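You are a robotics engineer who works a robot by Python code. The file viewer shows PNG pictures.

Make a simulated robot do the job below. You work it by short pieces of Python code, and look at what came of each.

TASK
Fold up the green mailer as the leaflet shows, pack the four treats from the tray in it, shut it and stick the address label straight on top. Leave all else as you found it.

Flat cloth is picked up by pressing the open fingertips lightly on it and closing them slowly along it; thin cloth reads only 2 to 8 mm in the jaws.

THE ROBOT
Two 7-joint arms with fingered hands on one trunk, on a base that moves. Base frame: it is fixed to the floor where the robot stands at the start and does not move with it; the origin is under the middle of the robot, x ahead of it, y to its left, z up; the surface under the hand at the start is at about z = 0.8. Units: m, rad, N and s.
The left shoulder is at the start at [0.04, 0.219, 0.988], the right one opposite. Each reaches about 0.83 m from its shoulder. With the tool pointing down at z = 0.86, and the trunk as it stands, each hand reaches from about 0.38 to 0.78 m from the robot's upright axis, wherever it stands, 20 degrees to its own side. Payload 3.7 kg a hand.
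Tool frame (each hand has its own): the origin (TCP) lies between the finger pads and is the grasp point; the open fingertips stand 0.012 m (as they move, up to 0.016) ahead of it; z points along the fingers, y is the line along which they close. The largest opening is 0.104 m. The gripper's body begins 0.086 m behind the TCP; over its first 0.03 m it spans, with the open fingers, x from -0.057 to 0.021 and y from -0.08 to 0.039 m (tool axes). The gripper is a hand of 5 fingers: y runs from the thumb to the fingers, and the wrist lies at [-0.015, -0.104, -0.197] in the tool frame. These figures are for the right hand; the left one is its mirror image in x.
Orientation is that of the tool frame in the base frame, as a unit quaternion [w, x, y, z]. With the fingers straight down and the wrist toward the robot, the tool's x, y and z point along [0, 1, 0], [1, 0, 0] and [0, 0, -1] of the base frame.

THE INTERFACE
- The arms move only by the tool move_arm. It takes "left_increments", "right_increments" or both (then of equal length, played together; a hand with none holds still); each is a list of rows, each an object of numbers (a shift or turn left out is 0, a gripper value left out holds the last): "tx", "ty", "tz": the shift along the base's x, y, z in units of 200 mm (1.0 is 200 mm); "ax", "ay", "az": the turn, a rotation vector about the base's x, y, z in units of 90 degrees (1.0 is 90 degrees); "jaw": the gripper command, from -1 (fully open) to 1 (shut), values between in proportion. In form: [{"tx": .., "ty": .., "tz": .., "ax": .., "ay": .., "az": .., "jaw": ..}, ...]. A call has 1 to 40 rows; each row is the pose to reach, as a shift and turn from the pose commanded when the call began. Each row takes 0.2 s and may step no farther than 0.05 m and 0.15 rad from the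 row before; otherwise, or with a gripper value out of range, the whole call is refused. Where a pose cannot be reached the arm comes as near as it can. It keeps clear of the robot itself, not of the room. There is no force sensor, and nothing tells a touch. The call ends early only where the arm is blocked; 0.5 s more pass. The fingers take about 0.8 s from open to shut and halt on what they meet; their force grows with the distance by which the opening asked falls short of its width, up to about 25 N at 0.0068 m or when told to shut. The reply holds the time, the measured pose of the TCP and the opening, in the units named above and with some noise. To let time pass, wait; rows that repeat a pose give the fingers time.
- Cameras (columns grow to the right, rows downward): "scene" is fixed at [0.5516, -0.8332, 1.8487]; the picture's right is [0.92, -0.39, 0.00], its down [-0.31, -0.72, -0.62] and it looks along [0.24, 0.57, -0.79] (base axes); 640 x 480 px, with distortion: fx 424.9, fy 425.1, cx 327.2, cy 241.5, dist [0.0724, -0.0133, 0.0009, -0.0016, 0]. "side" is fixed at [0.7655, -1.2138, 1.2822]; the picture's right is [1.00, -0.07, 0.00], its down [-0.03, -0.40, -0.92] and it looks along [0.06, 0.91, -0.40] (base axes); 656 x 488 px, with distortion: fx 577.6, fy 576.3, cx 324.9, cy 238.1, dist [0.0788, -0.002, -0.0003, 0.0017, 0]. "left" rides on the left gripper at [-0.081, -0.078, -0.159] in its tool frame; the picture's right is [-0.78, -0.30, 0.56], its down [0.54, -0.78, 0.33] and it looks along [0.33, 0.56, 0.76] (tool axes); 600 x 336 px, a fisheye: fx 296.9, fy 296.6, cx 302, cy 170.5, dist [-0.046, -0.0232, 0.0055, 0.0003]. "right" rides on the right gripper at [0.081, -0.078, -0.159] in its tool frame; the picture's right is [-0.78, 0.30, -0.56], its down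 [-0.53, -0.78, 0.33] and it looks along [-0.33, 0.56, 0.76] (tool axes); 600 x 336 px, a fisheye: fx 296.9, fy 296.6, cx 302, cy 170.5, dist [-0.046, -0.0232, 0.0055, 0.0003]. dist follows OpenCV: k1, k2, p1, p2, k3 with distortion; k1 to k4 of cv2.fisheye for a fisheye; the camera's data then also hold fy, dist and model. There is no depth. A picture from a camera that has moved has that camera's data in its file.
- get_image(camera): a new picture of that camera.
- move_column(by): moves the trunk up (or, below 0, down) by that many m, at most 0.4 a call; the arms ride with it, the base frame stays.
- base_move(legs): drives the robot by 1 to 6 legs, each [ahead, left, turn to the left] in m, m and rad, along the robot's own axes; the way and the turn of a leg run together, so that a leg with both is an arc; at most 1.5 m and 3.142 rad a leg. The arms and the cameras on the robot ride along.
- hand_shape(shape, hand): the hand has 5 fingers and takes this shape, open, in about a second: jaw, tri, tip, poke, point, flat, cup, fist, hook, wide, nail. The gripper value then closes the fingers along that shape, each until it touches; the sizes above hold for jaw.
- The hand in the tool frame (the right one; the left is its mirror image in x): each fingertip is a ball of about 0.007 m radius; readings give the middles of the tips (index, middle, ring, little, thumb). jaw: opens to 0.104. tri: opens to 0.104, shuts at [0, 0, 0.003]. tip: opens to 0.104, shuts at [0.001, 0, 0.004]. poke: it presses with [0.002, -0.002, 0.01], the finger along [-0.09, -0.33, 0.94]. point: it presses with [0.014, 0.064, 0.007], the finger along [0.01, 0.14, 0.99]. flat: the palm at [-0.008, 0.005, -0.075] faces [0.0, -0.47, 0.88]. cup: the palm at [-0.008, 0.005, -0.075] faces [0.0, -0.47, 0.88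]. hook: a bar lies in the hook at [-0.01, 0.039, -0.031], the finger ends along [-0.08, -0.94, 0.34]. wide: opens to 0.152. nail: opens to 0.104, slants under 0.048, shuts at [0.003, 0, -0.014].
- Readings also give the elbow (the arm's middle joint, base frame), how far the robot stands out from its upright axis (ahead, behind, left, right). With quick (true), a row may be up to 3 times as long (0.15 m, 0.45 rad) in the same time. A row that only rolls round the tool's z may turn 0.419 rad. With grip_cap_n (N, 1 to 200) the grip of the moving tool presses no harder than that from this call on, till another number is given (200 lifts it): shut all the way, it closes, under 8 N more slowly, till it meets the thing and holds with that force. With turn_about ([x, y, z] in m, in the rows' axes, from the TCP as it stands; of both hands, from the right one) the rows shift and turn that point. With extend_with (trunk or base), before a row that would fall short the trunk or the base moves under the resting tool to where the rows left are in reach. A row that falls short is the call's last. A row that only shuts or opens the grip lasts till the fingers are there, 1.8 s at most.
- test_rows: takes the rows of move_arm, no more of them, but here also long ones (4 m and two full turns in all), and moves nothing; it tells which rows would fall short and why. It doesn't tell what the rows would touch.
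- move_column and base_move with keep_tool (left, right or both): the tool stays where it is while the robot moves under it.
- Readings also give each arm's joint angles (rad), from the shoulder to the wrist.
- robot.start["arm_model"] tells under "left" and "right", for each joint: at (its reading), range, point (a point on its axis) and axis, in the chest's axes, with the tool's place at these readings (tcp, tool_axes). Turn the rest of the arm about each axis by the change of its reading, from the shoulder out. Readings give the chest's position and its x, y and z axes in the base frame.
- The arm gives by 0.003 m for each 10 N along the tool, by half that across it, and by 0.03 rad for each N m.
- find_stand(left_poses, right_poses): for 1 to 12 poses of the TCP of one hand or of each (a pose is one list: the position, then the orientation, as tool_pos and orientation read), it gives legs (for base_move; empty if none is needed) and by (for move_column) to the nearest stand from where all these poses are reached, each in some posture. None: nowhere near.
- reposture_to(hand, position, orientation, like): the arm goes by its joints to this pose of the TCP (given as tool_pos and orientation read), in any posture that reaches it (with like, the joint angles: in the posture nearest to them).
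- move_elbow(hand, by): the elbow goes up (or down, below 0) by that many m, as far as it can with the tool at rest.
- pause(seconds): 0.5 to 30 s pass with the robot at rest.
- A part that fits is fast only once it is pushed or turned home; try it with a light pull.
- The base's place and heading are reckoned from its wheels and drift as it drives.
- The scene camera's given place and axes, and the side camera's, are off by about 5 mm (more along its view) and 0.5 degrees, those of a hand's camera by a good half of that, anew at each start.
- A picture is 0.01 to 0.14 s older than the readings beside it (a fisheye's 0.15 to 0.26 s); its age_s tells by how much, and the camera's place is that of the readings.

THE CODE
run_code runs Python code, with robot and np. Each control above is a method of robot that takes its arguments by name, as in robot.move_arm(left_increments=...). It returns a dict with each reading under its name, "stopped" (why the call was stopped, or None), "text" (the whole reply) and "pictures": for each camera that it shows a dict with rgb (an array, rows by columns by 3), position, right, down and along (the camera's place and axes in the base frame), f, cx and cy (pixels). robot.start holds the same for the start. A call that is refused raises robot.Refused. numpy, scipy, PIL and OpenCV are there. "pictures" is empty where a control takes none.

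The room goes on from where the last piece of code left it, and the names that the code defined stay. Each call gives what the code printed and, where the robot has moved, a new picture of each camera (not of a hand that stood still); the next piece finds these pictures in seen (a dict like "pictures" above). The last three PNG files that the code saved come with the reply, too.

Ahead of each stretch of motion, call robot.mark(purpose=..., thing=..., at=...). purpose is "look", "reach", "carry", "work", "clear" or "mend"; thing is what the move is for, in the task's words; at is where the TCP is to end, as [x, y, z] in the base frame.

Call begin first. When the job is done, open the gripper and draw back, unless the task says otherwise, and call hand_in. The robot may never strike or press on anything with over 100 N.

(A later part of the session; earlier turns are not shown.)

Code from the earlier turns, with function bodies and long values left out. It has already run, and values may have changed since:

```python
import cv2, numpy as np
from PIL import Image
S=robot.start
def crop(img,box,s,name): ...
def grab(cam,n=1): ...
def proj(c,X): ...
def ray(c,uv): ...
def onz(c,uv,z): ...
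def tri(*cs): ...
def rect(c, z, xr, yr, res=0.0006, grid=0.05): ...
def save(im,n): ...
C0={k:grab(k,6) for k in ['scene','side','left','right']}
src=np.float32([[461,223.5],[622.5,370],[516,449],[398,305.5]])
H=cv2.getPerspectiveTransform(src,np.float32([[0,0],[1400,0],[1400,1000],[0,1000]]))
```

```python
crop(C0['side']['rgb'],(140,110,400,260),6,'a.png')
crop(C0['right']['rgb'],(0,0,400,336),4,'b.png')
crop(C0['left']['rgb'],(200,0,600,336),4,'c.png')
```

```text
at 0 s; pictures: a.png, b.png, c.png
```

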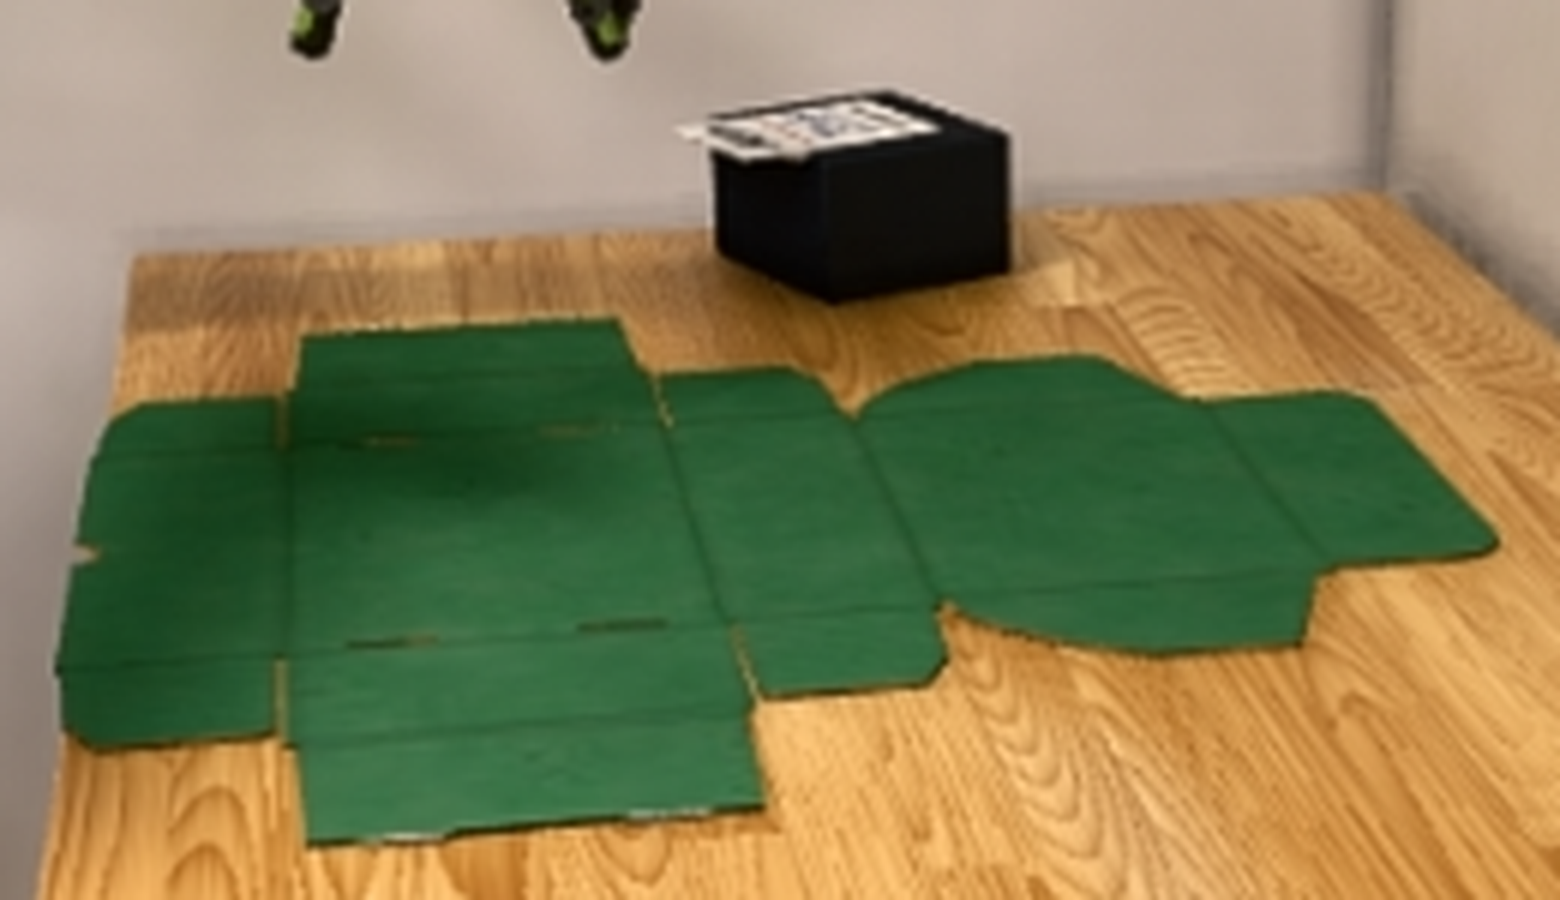

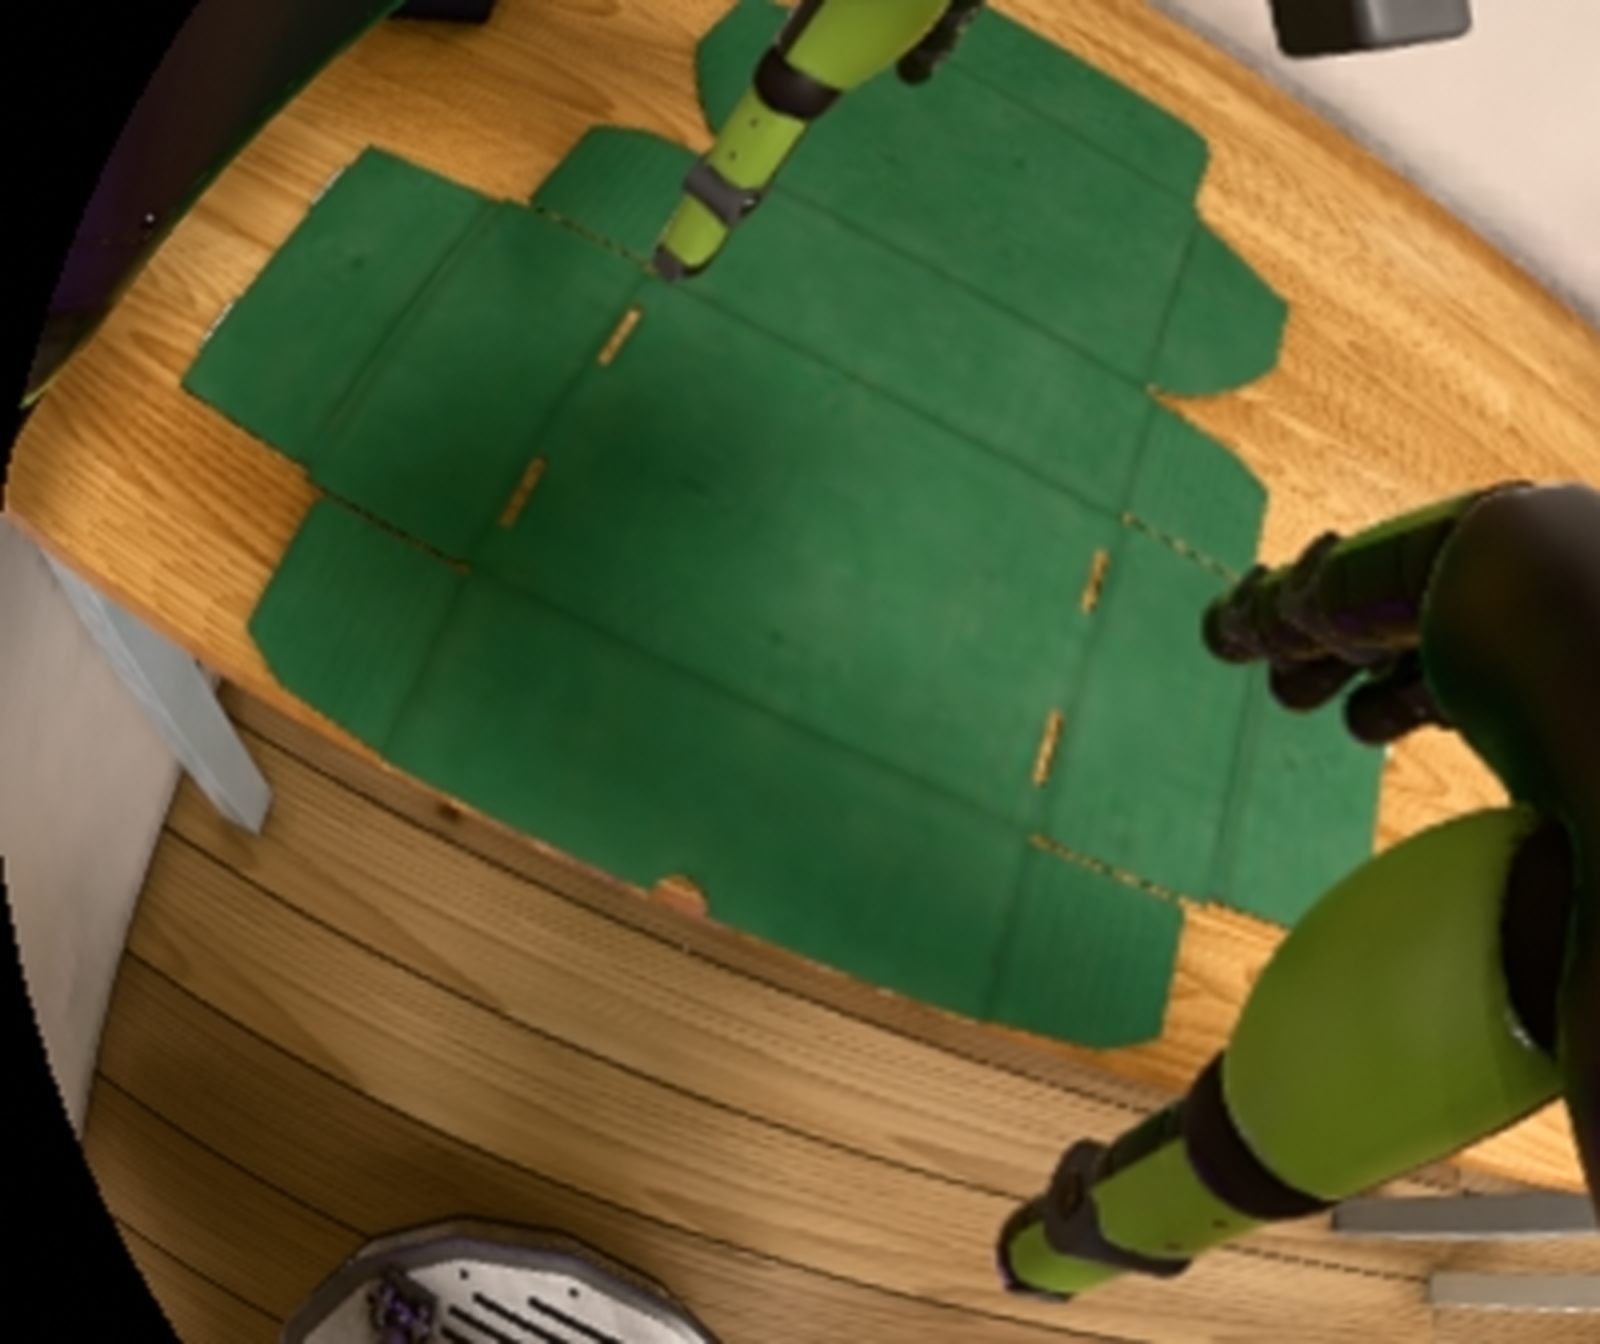

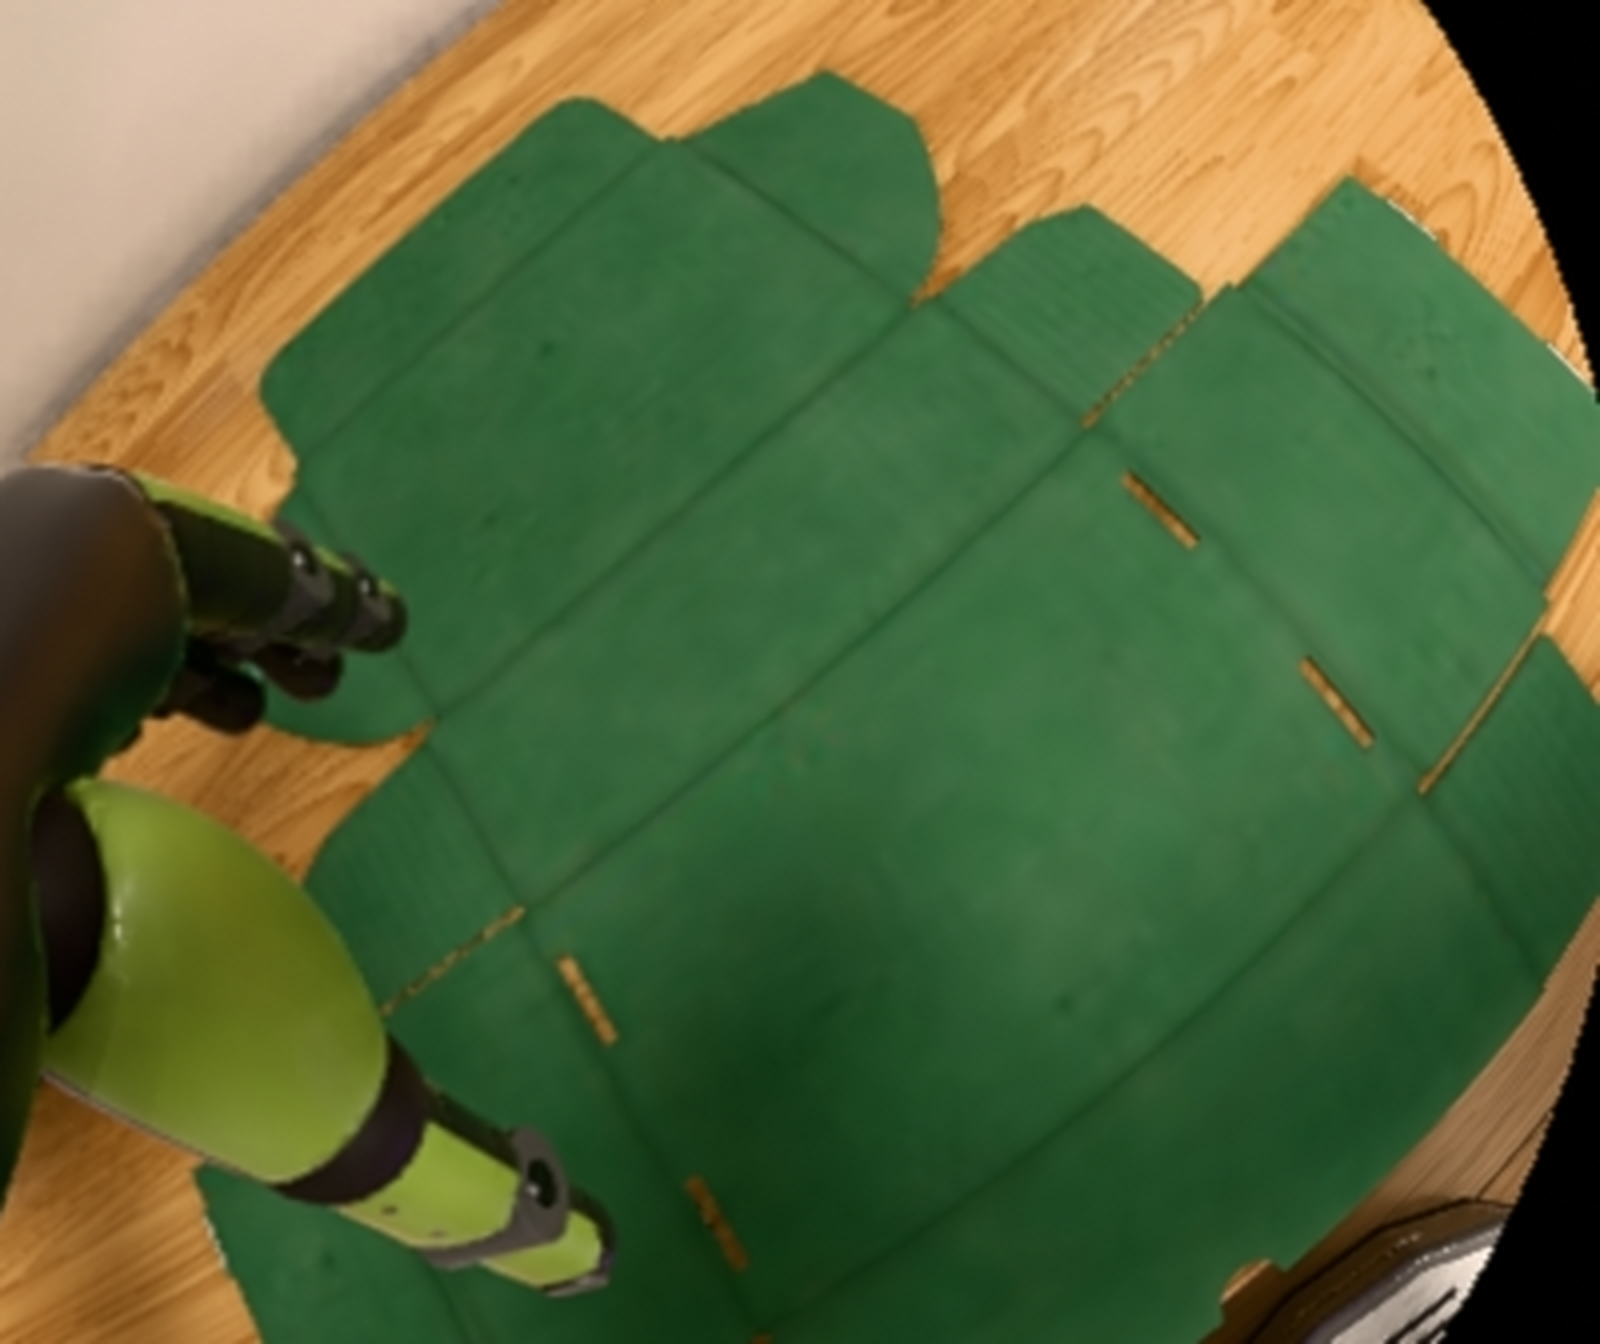

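```python
from scipy.optimize import least_squares
from scipy.spatial.transform import Rotation as Rot
def unc(p,x0,y0,s): return ((p[0]+0.5)/s-0.5+x0,(p[1]+0.5)/s-0.5+y0)
obs={'left':{k:unc(v,200,0,4) for k,v in dict(RB1=(1127,477),RB0=(1196,543),RF1=(1305,660),RF0=(1370,742),LB1=(565,958),LB0=(612,1040),LF1=(696,1180),LF0=(741,1268),RiB=(1350,177),eRB=(1087,205),wR1=(826,70),wR0=(913,118),wrR=(914,303),sRB=(1087,425),sRF=(1422,792),sLB=(523,910),LiB=(193,1166),tR=(665,140),tL=(298,462),wrL=(435,720)).items()},
'right':{k:unc(v,0,0,4) for k,v in dict(RB1=(1101,550),RB0=(1089,610),RF1=(1055,712),RF0=(1040,785),LB1=(636,310),LB0=(603,362),LF1=(540,460),LF0=(506,524),eRB=(1268,490),wR1=(1287,305),wR0=(1278,362),wrR=(1148,388),sRB=(1125,517),sRF=(1033,840),sLF=(468,569),LiB=(372,146),LiF=(182,385),tR=(1198,207)).items()},
'scene':{k:unc(v,140,90,5) for k,v in dict(RB1=(567,707),RB0=(519,728),RF1=(439,765),RF0=(389,785),LB1=(412,473),LB0=(364,491),LF1=(286,523),LF0=(243,540),RiB=(721,892),RiF=(489,1009),eRB=(748,732),wR1=(934,630),wR0=(866,664),wrR=(716,637),wrL=(552,418),LiB=(331,320),LiF=(133,389),wL1=(664,301),tR=(919,540),tL=(757,347)).items()},
'side':{k:unc(v,140,110,6) for k,v in dict(RB1=(667,623),RB0=(579,628),RF1=(437,640),RF0=(349,645),LB1=(618,428),LB0=(541,433),LF1=(415,440),LF0=(338,445),RiB=(763,803),RiF=(307,843),LiB=(617,318),LiF=(302,337),wR1=(1302,641),wR0=(1160,654),wrR=(940,603),wrL=(856,419)).items()}}
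names=sorted({n for o in obs.values() for n in o})
def adj(c,d):
    # d: shift (camera axes), rotvec (camera axes)
    o=dict(c); R=np.stack([c['right'],c['down'],c['along']],1); U,_,Vt=np.linalg.svd(R); R=U@Vt
    o['position']=c['position']+R@d[:3]; R2=R@Rot.from_rotvec(d[3:]).as_matrix()
    o['right'],o['down'],o['along']=R2.T; return o
cams=['scene','side','left','right']
X0=np.array([onz(C0[[k for k in ['left','right','scene'] if n in obs[k]][0]],obs[[k for k in ['left','right','scene'] if n in obs[k]][0]][n],0.803) for n in names])
sig={'scene':[.005,.005,.008,.007,.007,.007],'side':[.005,.005,.008,.007,.007,.007],'left':[.002,.002,.003,.005,.005,.005],'right':[.002,.002,.003,.005,.005,.005]}
def res(p):
    r=[];z=p[24];X=np.c_[p[25:].reshape(-1,2),np.full(len(names),z)]
    for i,k in enumerate(cams):
        d=p[6*i:6*i+6];c=adj(C0[k],d); r+=list(d/sig[k])
        ii=[names.index(n) for n in obs[k]]
        r+=list(((proj(c,X[ii])-np.array(list(obs[k].values())))/0.5).ravel())
    return np.array(r)
so=least_squares(res,np.r_[np.zeros(24),0.803,X0[:,:2].ravel()])
p=so.x; np.set_printoptions(precision=4,suppress=True,linewidth=160)
print(p[:24].reshape(4,6),p[24],np.sqrt(np.mean(so.fun**2)), np.sqrt(np.diag(np.linalg.inv(so.jac.T@so.jac)))[24:27])
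DC={k:p[6*i:6*i+6].copy() for i,k in enumerate(cams)}
XY=dict(zip(names,p[25:].reshape(-1,2)))
ctr=np.mean([XY[n] for n in ['RB1','RB0','RF1','RF0','LB1','LB0','LF1','LF0']],0)
d=np.mean([XY['L'+n]-XY['R'+n] for n in ['B1','B0','F1','F0','iB','iF']],0); th=np.arctan2(-d[0],d[1]); print(ctr,np.degrees(th))
R2=np.array([[np.cos(th),np.sin(th)],[-np.sin(th),np.cos(th)]])
for n in names: print(n,R2@(XY[n]-ctr))
```

```text
[[-0.0002  0.0039 -0.0017 -0.0062  0.0078  0.0024]
 [-0.0006  0.001   0.0018 -0.0005 -0.0024 -0.0056]
 [-0.0007  0.0022  0.0016  0.0021  0.0012 -0.0039]
 [ 0.0024 -0.0008  0.0007  0.0015 -0.      0.0004]] 0.8004284090342599 0.529758933184264 [0.0026 0.0021 0.0024]
[0.6015 0.1468] 8.366239326324221
LB0 [0.0269 0.1219]
LB1 [0.0599 0.1219]
LF0 [-0.0596  0.1224]
LF1 [-0.0277  0.1217]
LiB [0.0764 0.2981]
LiF [-0.0745  0.2975]
RB0 [ 0.0269 -0.1223]
RB1 [ 0.0599 -0.1213]
RF0 [-0.0599 -0.1223]
RF1 [-0.0263 -0.122 ]
RiB [ 0.0753 -0.2978]
RiF [-0.0745 -0.2992]
eRB [ 0.1475 -0.2006]
sLB [0.0831 0.1261]
sLF [-0.083   0.1268]
sRB [ 0.0835 -0.1264]
sRF [-0.0842 -0.1261]
tL [0.3274 0.1129]
tR [ 0.3256 -0.1136]
wL1 [0.2918 0.1914]
wR0 [ 0.238  -0.1903]
wR1 [ 0.2924 -0.189 ]
wrL [0.1671 0.1191]
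wrR [ 0.1667 -0.1191]
at 0 s; pictures: none, as the robot has not moved
```

```python
ZT=0.7985
def Rz(a): return Rot.from_rotvec([0,0,a]).as_matrix()
def Ry(a): return Rot.from_rotvec([0,a,0]).as_matrix()
def Rx(a): return Rot.from_rotvec([a,0,0]).as_matrix()
def fix(c,k): return adj(c,DC[k])
def rectb(c,org,yaw,z,ur,vr,res=0.0004,grid=0.02):
    us=np.arange(ur[1],ur[0],-res); vs=np.arange(vr[1],vr[0],-res)
    V,U=np.meshgrid(vs,us); Q=np.stack([U,V,np.zeros_like(U)],-1)@Rz(yaw).T+np.array([org[0],org[1],z])
    uv=proj(c,Q).astype(np.float32)
    im=np.ascontiguousarray(cv2.remap(c['rgb'],uv[...,0],uv[...,1],cv2.INTER_CUBIC))
    if grid:
        for x in np.arange(np.ceil(ur[0]/grid)*grid,ur[1],grid):
            r=int(round((ur[1]-x)/res)); cv2.putText(im,'%.0f'%(x*1000),(2,r+4),0,0.4,(255,255,255),1)
            for y in np.arange(np.ceil(vr[0]/grid)*grid,vr[1],grid):
                q=int(round((vr[1]-y)/res)); cv2.drawMarker(im,(q,r),(255,0,255),0,4,1)
        for y in np.arange(np.ceil(vr[0]/grid)*grid,vr[1],grid):
            q=int(round((vr[1]-y)/res)); cv2.putText(im,'%.0f'%(y*1000),(q-14,12),0,0.4,(255,255,255),1)
    return im
def enh(im,g=2.0):
    f=im.astype(np.float32); b=cv2.GaussianBlur(f,(0,0),12); return np.clip(b*1.15+(f-b)*g,0,255).astype(np.uint8)
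ctr0=ctr.copy(); th0=th
save(enh(rectb(fix(C0['left'],'left'),ctr,th,0.8004,(-0.18,0.42),(-0.32,0.14))),'a.png')
save(enh(rectb(fix(C0['right'],'right'),ctr,th,0.8004,(-0.2,0.2),(-0.22,0.32))),'b.png')
```

```text
at 0 s; pictures: a.png, b.png
```

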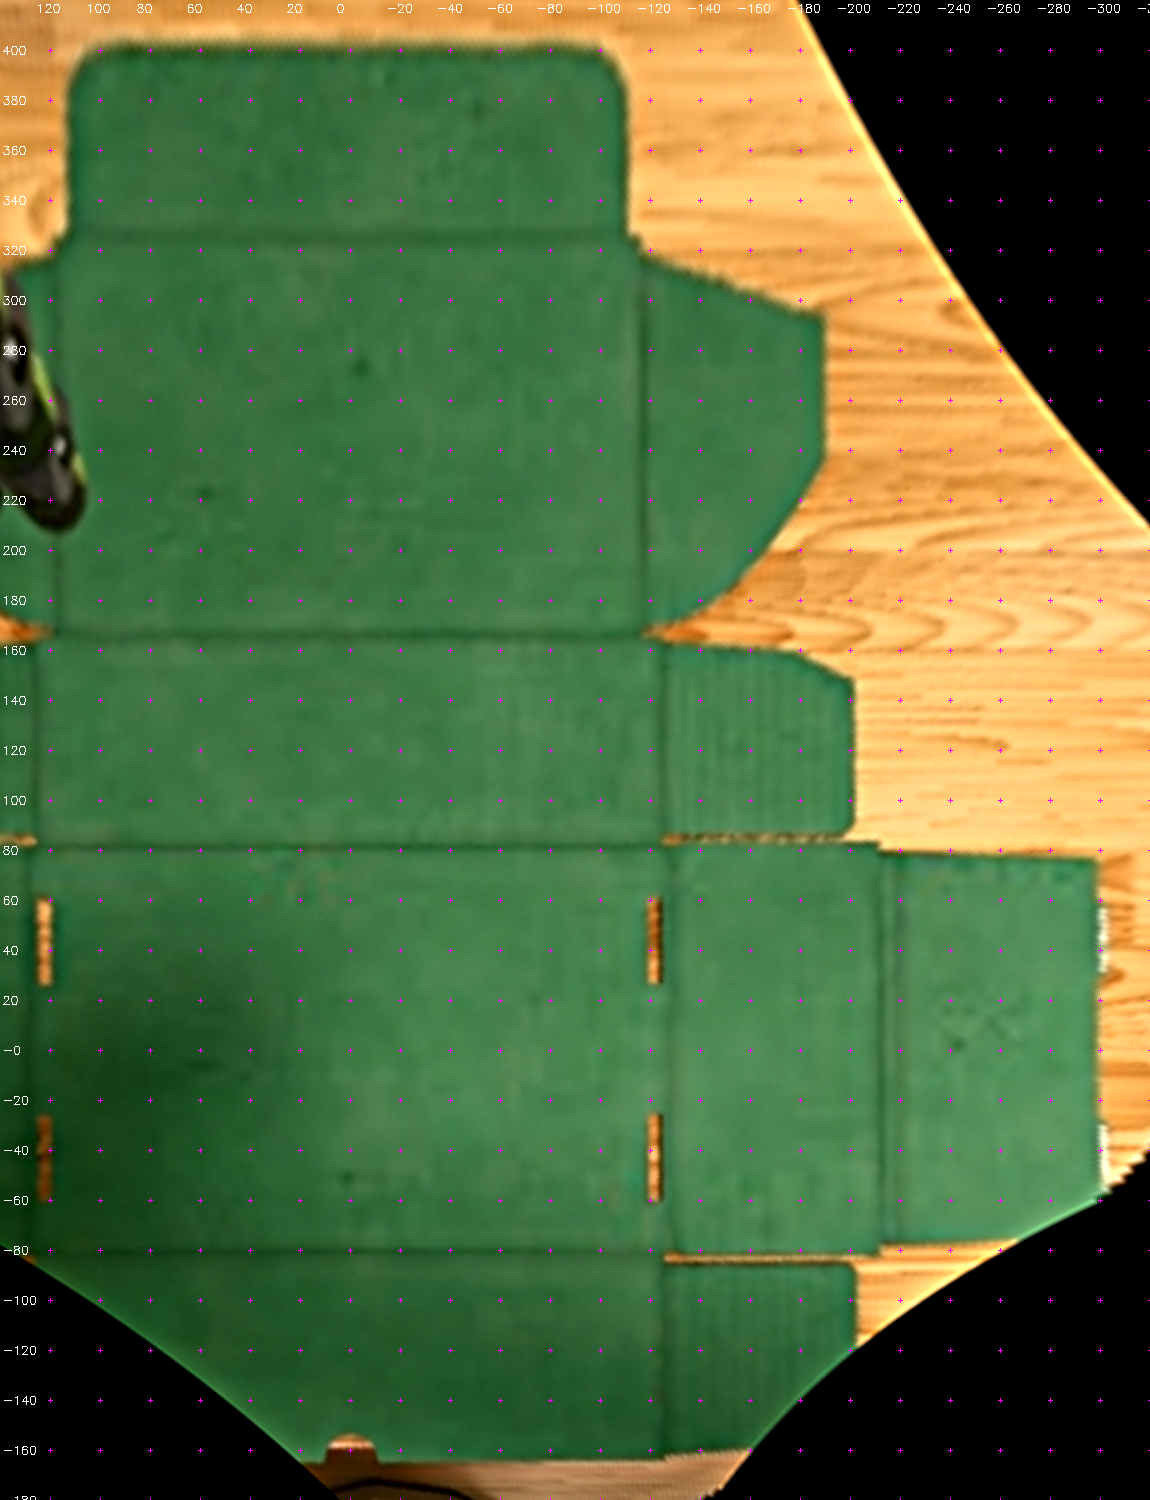

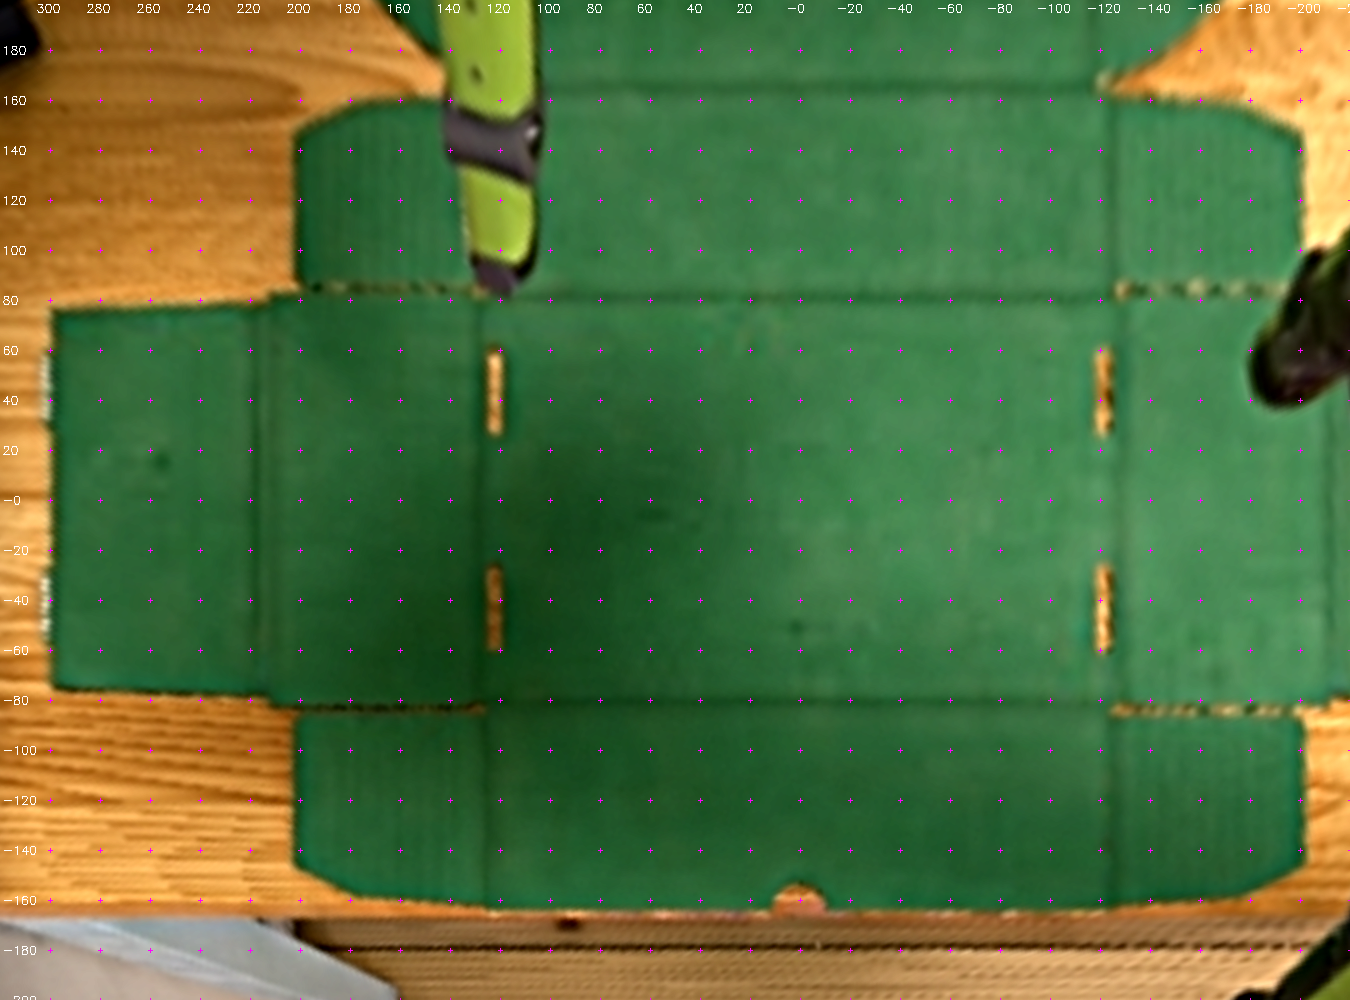

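```python
def tile(ims,n,cols=None):
    cols=cols or len(ims); h=max(i.shape[0] for i in ims); w=max(i.shape[1] for i in ims)
    rows=(len(ims)+cols-1)//cols; o=np.zeros((h*rows,w*cols,3),np.uint8)
    for k,i in enumerate(ims): o[k//cols*h:k//cols*h+i.shape[0],k%cols*w:k%cols*w+i.shape[1]]=i
    save(o,n)
def z_(img,c,r,s,g=1.0):
    x,y=int(c[0]),int(c[1]); im=cv2.copyMakeBorder(img,r,r,r,r,cv2.BORDER_CONSTANT)[y:y+2*r,x:x+2*r]
    im=(255*(im/255.)**g).astype(np.uint8)
    return cv2.resize(im,None,fx=s,fy=s,interpolation=cv2.INTER_CUBIC)
L=grab('left',12);Rr=grab('right',12)
tile([z_(L['rgb'],(338,305),25,10,.6),z_(L['rgb'],(285,155),25,10,.6),z_(Rr['rgb'],(172,58),25,10,.6),z_(Rr['rgb'],(268,308),25,10,.6),z_(Rr['rgb'],(320,160),25,10,.6),z_(C0['side']['rgb'],(235,105),25,10,.6)],'a.png',3)
crop(C0['side']['rgb'],(0,0,270,150),6,'b.png')
crop(C0['scene']['rgb'],(0,70,260,330),5,'c.png')
```

```text
at 0 s; pictures: a.png, b.png, c.png
```

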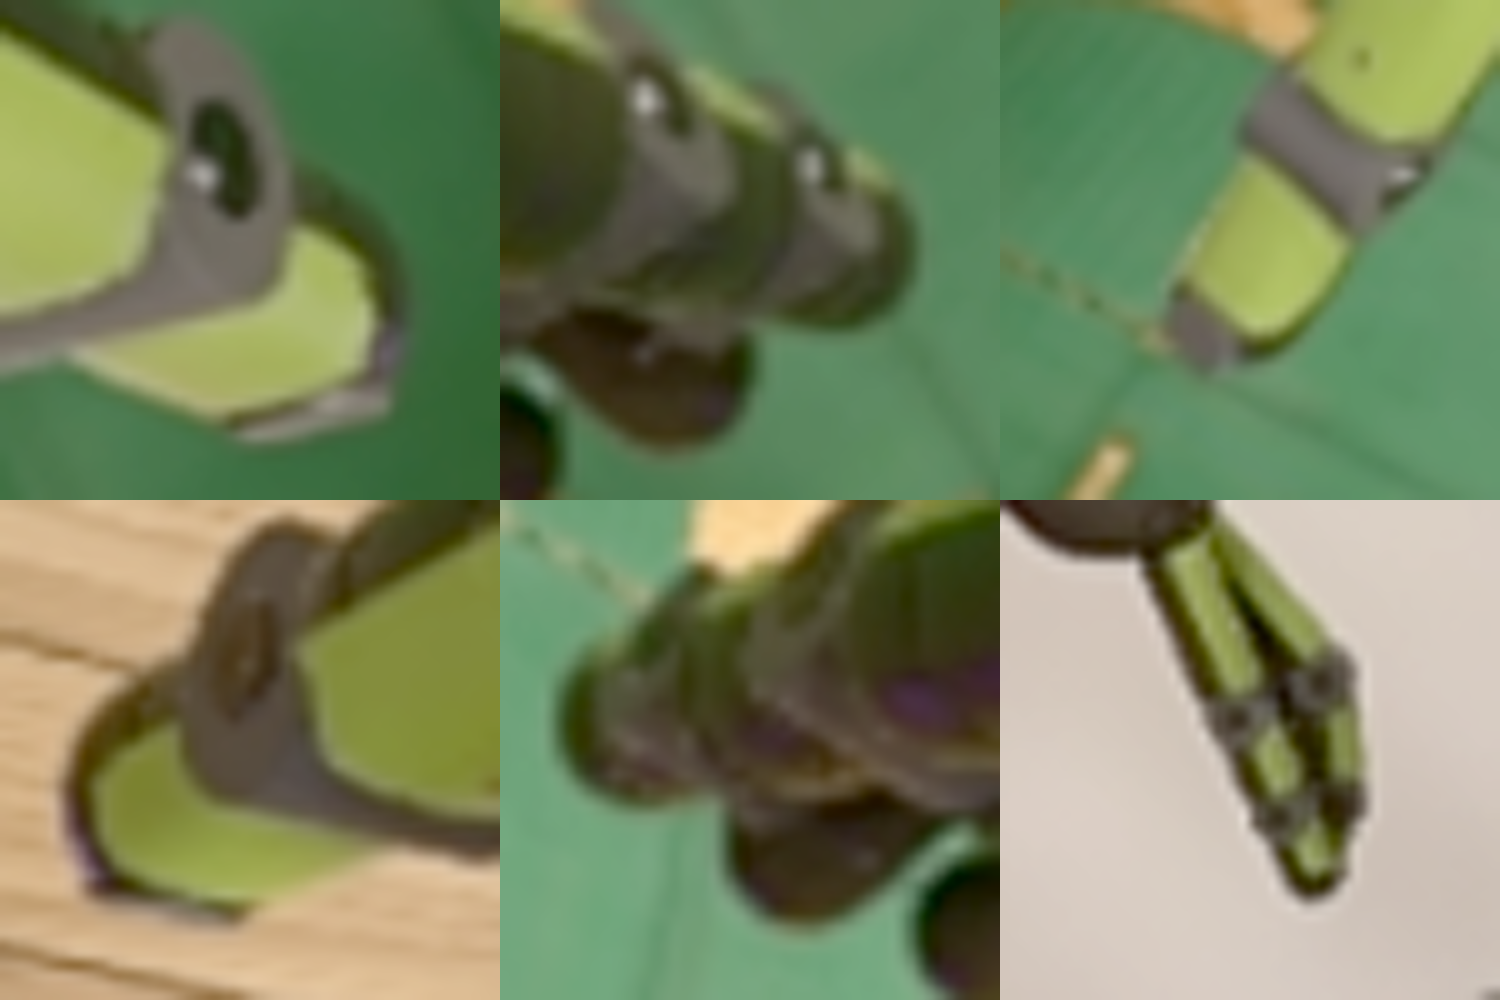

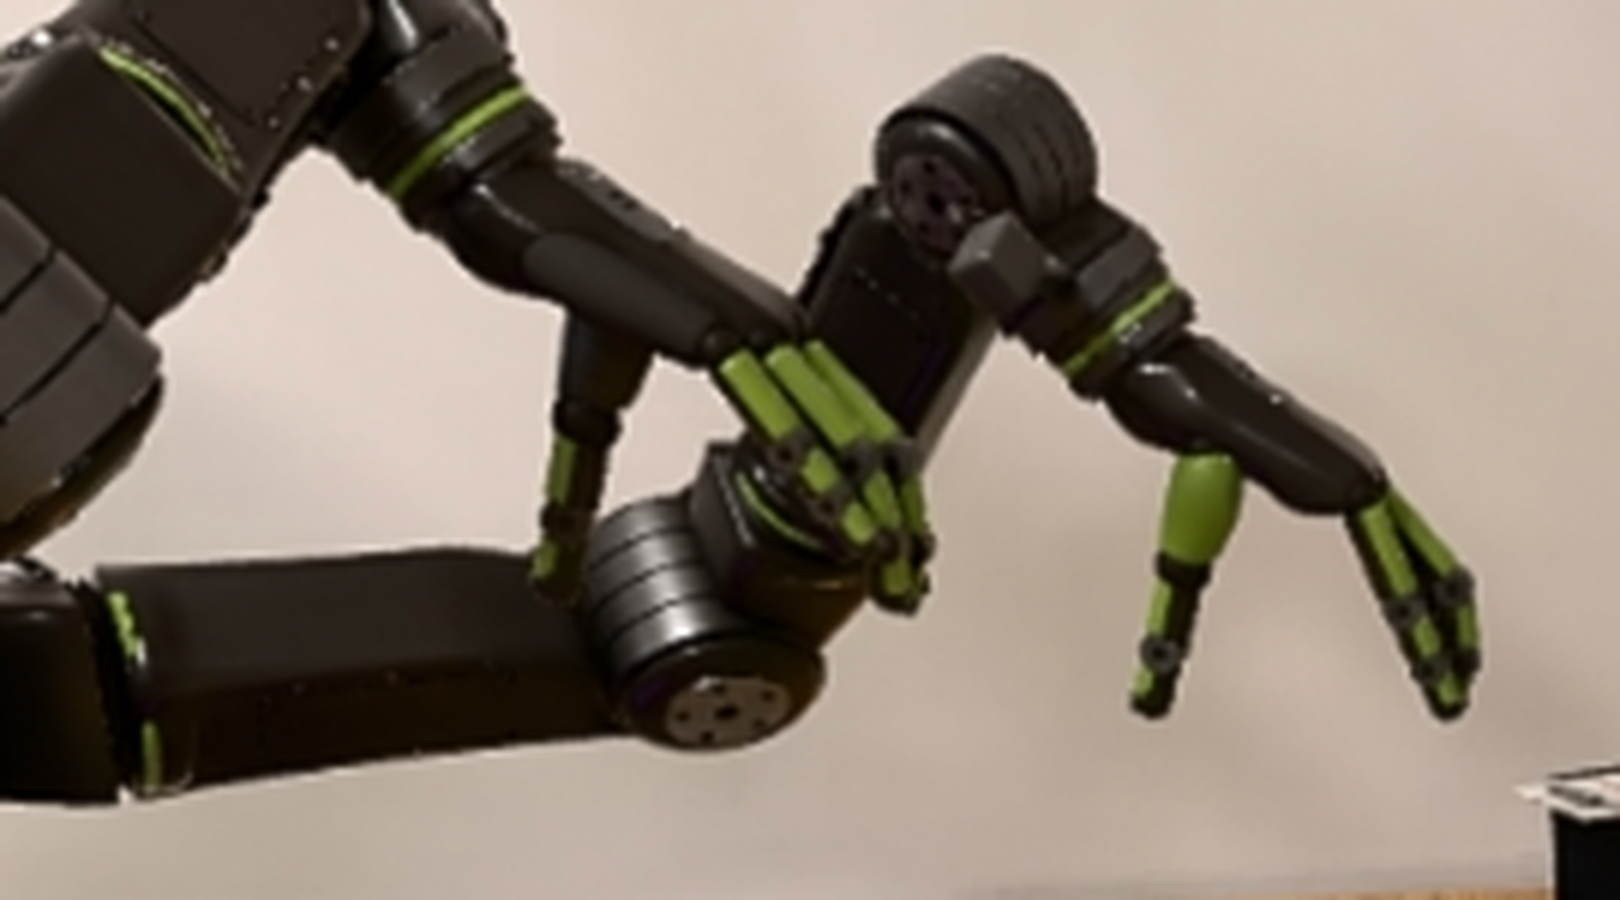

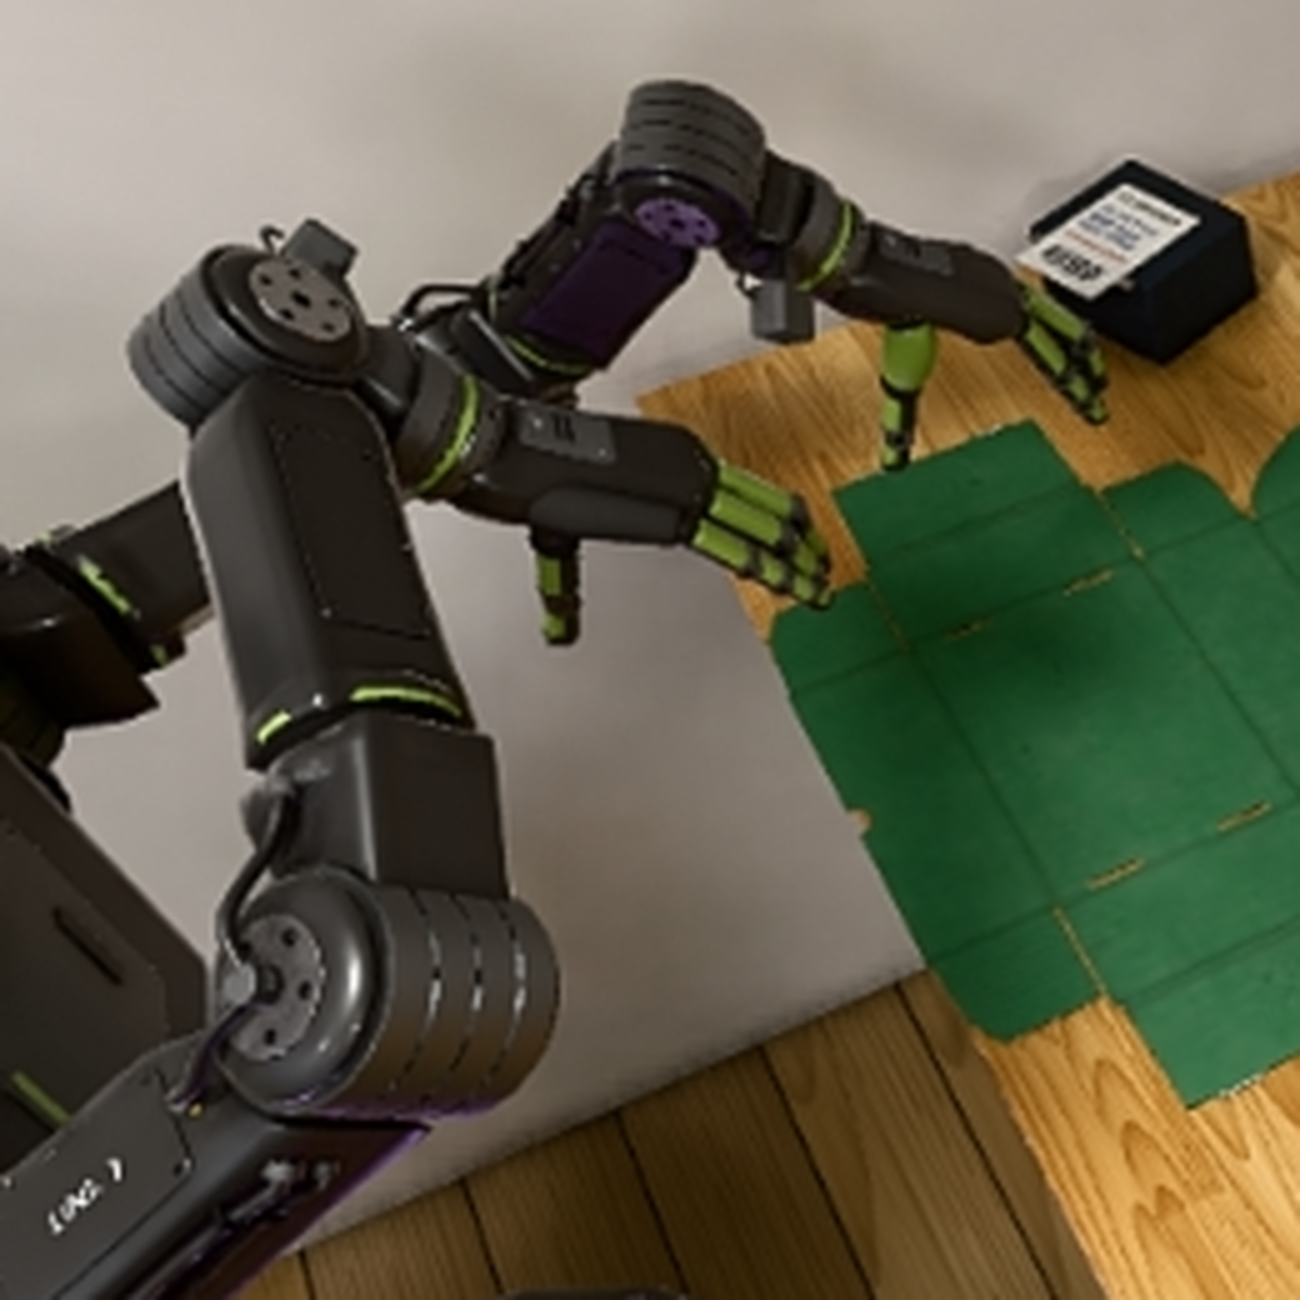

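```python
from scipy.spatial.transform import Slerp
AM=S['arm_model']; D=np.radians
def q2R(q): return Rot.from_quat([q[1],q[2],q[3],q[0]]).as_matrix()
def R2q(R): q=Rot.from_matrix(R).as_quat(); return [float(q[3]),float(q[0]),float(q[1]),float(q[2])]
def rod(a,t):
    K=np.array([[0,-a[2],a[1]],[a[2],0,-a[0]],[-a[1],a[0],0]]); return np.eye(3)+np.sin(t)*K+(1-np.cos(t))*K@K
for h in AM:
    m=AM[h]; m['P']=np.array(m['point']); m['A']=np.array(m['axis']); m['A']/=np.linalg.norm(m['A'],axis=1,keepdims=True)
    U,_,Vt=np.linalg.svd(np.array(m['tool_axes']).T); m['R']=U@Vt; m['lo'],m['hi']=np.array(m['range']).T
def fk(h,q):
    m=AM[h]; R=np.eye(3); t=np.zeros(3); Ps=[];As=[]
    for i in range(7):
        p=R@m['P'][i]+t; a=R@m['A'][i]; Ps.append(p);As.append(a)
        Q=rod(a,q[i]-m['at'][i]); R=Q@R; t=Q@(t-p)+p
    return R@np.array(m['tcp'])+t,R@m['R'],np.array(Ps),np.array(As)
def ik(h,p,R,q0,chest,it=60):
    cp,cR=chest; p=cR.T@(p-cp); R=cR.T@R; q=np.array(q0,float); m=AM[h]
    for k in range(it):
        pp,RR,Ps,As=fk(h,q); e=np.r_[p-pp,0.25*Rot.from_matrix(R@RR.T).as_rotvec()]
        if np.linalg.norm(e)<3e-4: break
        J=np.r_[np.cross(As,pp-Ps).T,0.25*As.T]
        dl=np.minimum(q-m['lo'],m['hi']-q); W=np.clip(dl/0.4,0.03,1)
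        dq=W*(J.T@np.linalg.solve((J*W)@J.T+1e-4*np.eye(6),e)); dq*=min(1,0.3/max(abs(dq).max(),1e-9))
        q=np.clip(q+dq,m['lo']+.03,m['hi']-.03)
    return q,np.linalg.norm(e),Ps@cR.T+cp
RD=np.array([[0,1,0],[1,0,0],[0,0,-1.]]).T
# tool orientation in the box frame: yaw (CCW), tilt (wrist lowered), lean (roll about the finger-closing direction)
def ori(yaw=0,tilt=0,lean=0): return Rz(D(yaw))@Rx(D(lean))@Ry(-D(tilt))@RD
def orizy(z,y):
    z=np.array(z,float);z/=np.linalg.norm(z);y=np.array(y,float);y-=z*(y@z);y/=np.linalg.norm(y);return np.stack([np.cross(y,z),y,z],1)
# ---- box model (mm), mid-plane
def mir(P): return [(u,-v) for u,v in P]
ear=[(85,125.5),(162.5,125.5),(159,177),(147,202),(88,202),(85,199)]
wing=[(168,116.5),(318,116.5),(293,190),(236,190),(205,170),(185,153),(172,135)]
PAN={'base':(None,None,None,[(-81,-128.5),(81,-128.5),(81,128.5),(-81,128.5)]),
'F':('base',(-81,0),(0,1),[(-81,-125.5),(-81,125.5),(-164,125.5),(-164,-125.5)]),
'B':('base',(81,0),(0,-1),[(81,-125.5),(81,125.5),(165,125.5),(165,-125.5)]),
'lid':('B',(165,0),(0,-1),[(165,-116.5),(165,116.5),(325,116.5),(325,-116.5)]),
'tuck':('lid',(325,0),(0,-1),[(325,-111),(325,111),(388,111),(397,107),(401,98),(401,-98),(397,-107),(388,-111)])}
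for s,n in((1,'L'),(-1,'R')):
    f=(lambda P:P) if s==1 else mir
    PAN['eB'+n]=('B',(0,125.5*s),(s,0),f(ear)); PAN['eF'+n]=('F',(0,125.5*s),(s,0),f([(-u,v) for u,v in ear]))
    PAN['w'+n]=('lid',(0,116.5*s),(s,0),f(wing))
    PAN['o'+n]=('base',(0,128.5*s),(s,0),f([(-82,128.5),(82,128.5),(82,212),(-82,212)]))
    PAN['s'+n]=('o'+n,(0,212*s),(s,0),f([(-78,212),(78,212),(78,218.5),(-78,218.5)]))
    PAN['i'+n]=('s'+n,(0,218.5*s),(s,0),f([(-78,218.5),(78,218.5),(75.5,299),(-75.5,299)]))
def panT(ang):
    T={'base':(np.eye(3),np.zeros(3))}
    for n,(par,p,a,_) in PAN.items():
        if par is None: continue
        R,t=T[par]; p=np.array([p[0],p[1],0])*1e-3; Q=rod(np.array([a[0],a[1],0.]),D(ang.get(n,0)))
        T[n]=(R@Q,R@(p-Q@p)+t)
    return T
BOX=dict(x=ctr0[0],y=ctr0[1],yaw=th0,z=0.7995)
def bR(B=None): B=B or BOX; return Rz(B['yaw'])@Ry(B.get('pitch',0))@Rx(B.get('roll',0))
def b2w(p,B=None): B=B or BOX; return np.asarray(p,float)@bR(B).T+np.array([B['x'],B['y'],B['z']])
def w2b(p,B=None): B=B or BOX; return (np.asarray(p,float)-np.array([B['x'],B['y'],B['z']]))@bR(B)
def polys(ang,B=None):
    T=panT(ang); return {n:b2w(np.c_[np.array(PAN[n][3])*1e-3,np.zeros(len(PAN[n][3]))]@T[n][0].T+T[n][1],B) for n in PAN}
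def onpan(n,u,v,w,ang):
    R,t=panT(ang)[n]; return R@np.array([u,v,w])*1e-3+t
def dense(P,n=8,closed=True):
    Q=np.vstack([P,P[:1]]) if closed else P; t=np.linspace(0,1,n,endpoint=False)[:,None]
    return np.vstack([Q[i]*(1-t)+Q[i+1]*t for i in range(len(Q)-1)]+[Q[-1:]])
def overlay(c,ang=None,B=None,s=2,box=None,pts=None,only=None,g=0.8):
    im=(255*(c['rgb']/255.)**g).astype(np.uint8); x0,y0=0,0
    if box: x0,y0,x1,y1=box; im=im[y0:y1,x0:x1]
    im=np.ascontiguousarray(cv2.resize(im,None,fx=s,fy=s,interpolation=cv2.INTER_CUBIC))
    tf=lambda X:(proj(c,X)-[x0,y0]+0.5)*s-0.5
    if ang is not None:
        for n,Pq in polys(ang,B).items():
            if only and n not in only: continue
            uv=tf(dense(Pq))
            for a,b in zip(uv[:-1],uv[1:]):
                if abs(a).max()<5000 and abs(b).max()<5000: cv2.line(im,tuple((a*16).astype(int).tolist()),tuple((b*16).astype(int).tolist()),(255,60,255),1,cv2.LINE_AA,4)
    if pts is not None:
        for X in pts:
            a=tf(np.array(X)); 
            if abs(a).max()<5000: cv2.circle(im,tuple(a.round().astype(int).tolist()),max(2,int(0.007*c['f']*s/np.linalg.norm(X-c['position']))),(0,255,255),1,cv2.LINE_AA)
    return im
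ST={k:v for k,v in S.items() if k not in('pictures','arm_model')}
def pose(h): return np.array(ST[h+'_tool_pos']),q2R(ST[h+'_orientation'])
def tips(h): p,R=pose(h); return np.array(ST[h+'_fingertips'])@R.T+p
allt=lambda:np.vstack([tips('left'),tips('right')])
tile([overlay(fix(C0['scene'],'scene'),{},s=3,box=(80,90,380,310),pts=allt()),overlay(fix(C0['side'],'side'),{},s=3,box=(80,40,400,260),pts=allt())],'a.png')
tile([overlay(fix(C0[k],k),{},s=2,pts=allt()) for k in('left','right')],'b.png',1)
```

```text
at 0 s; pictures: a.png, b.png
```

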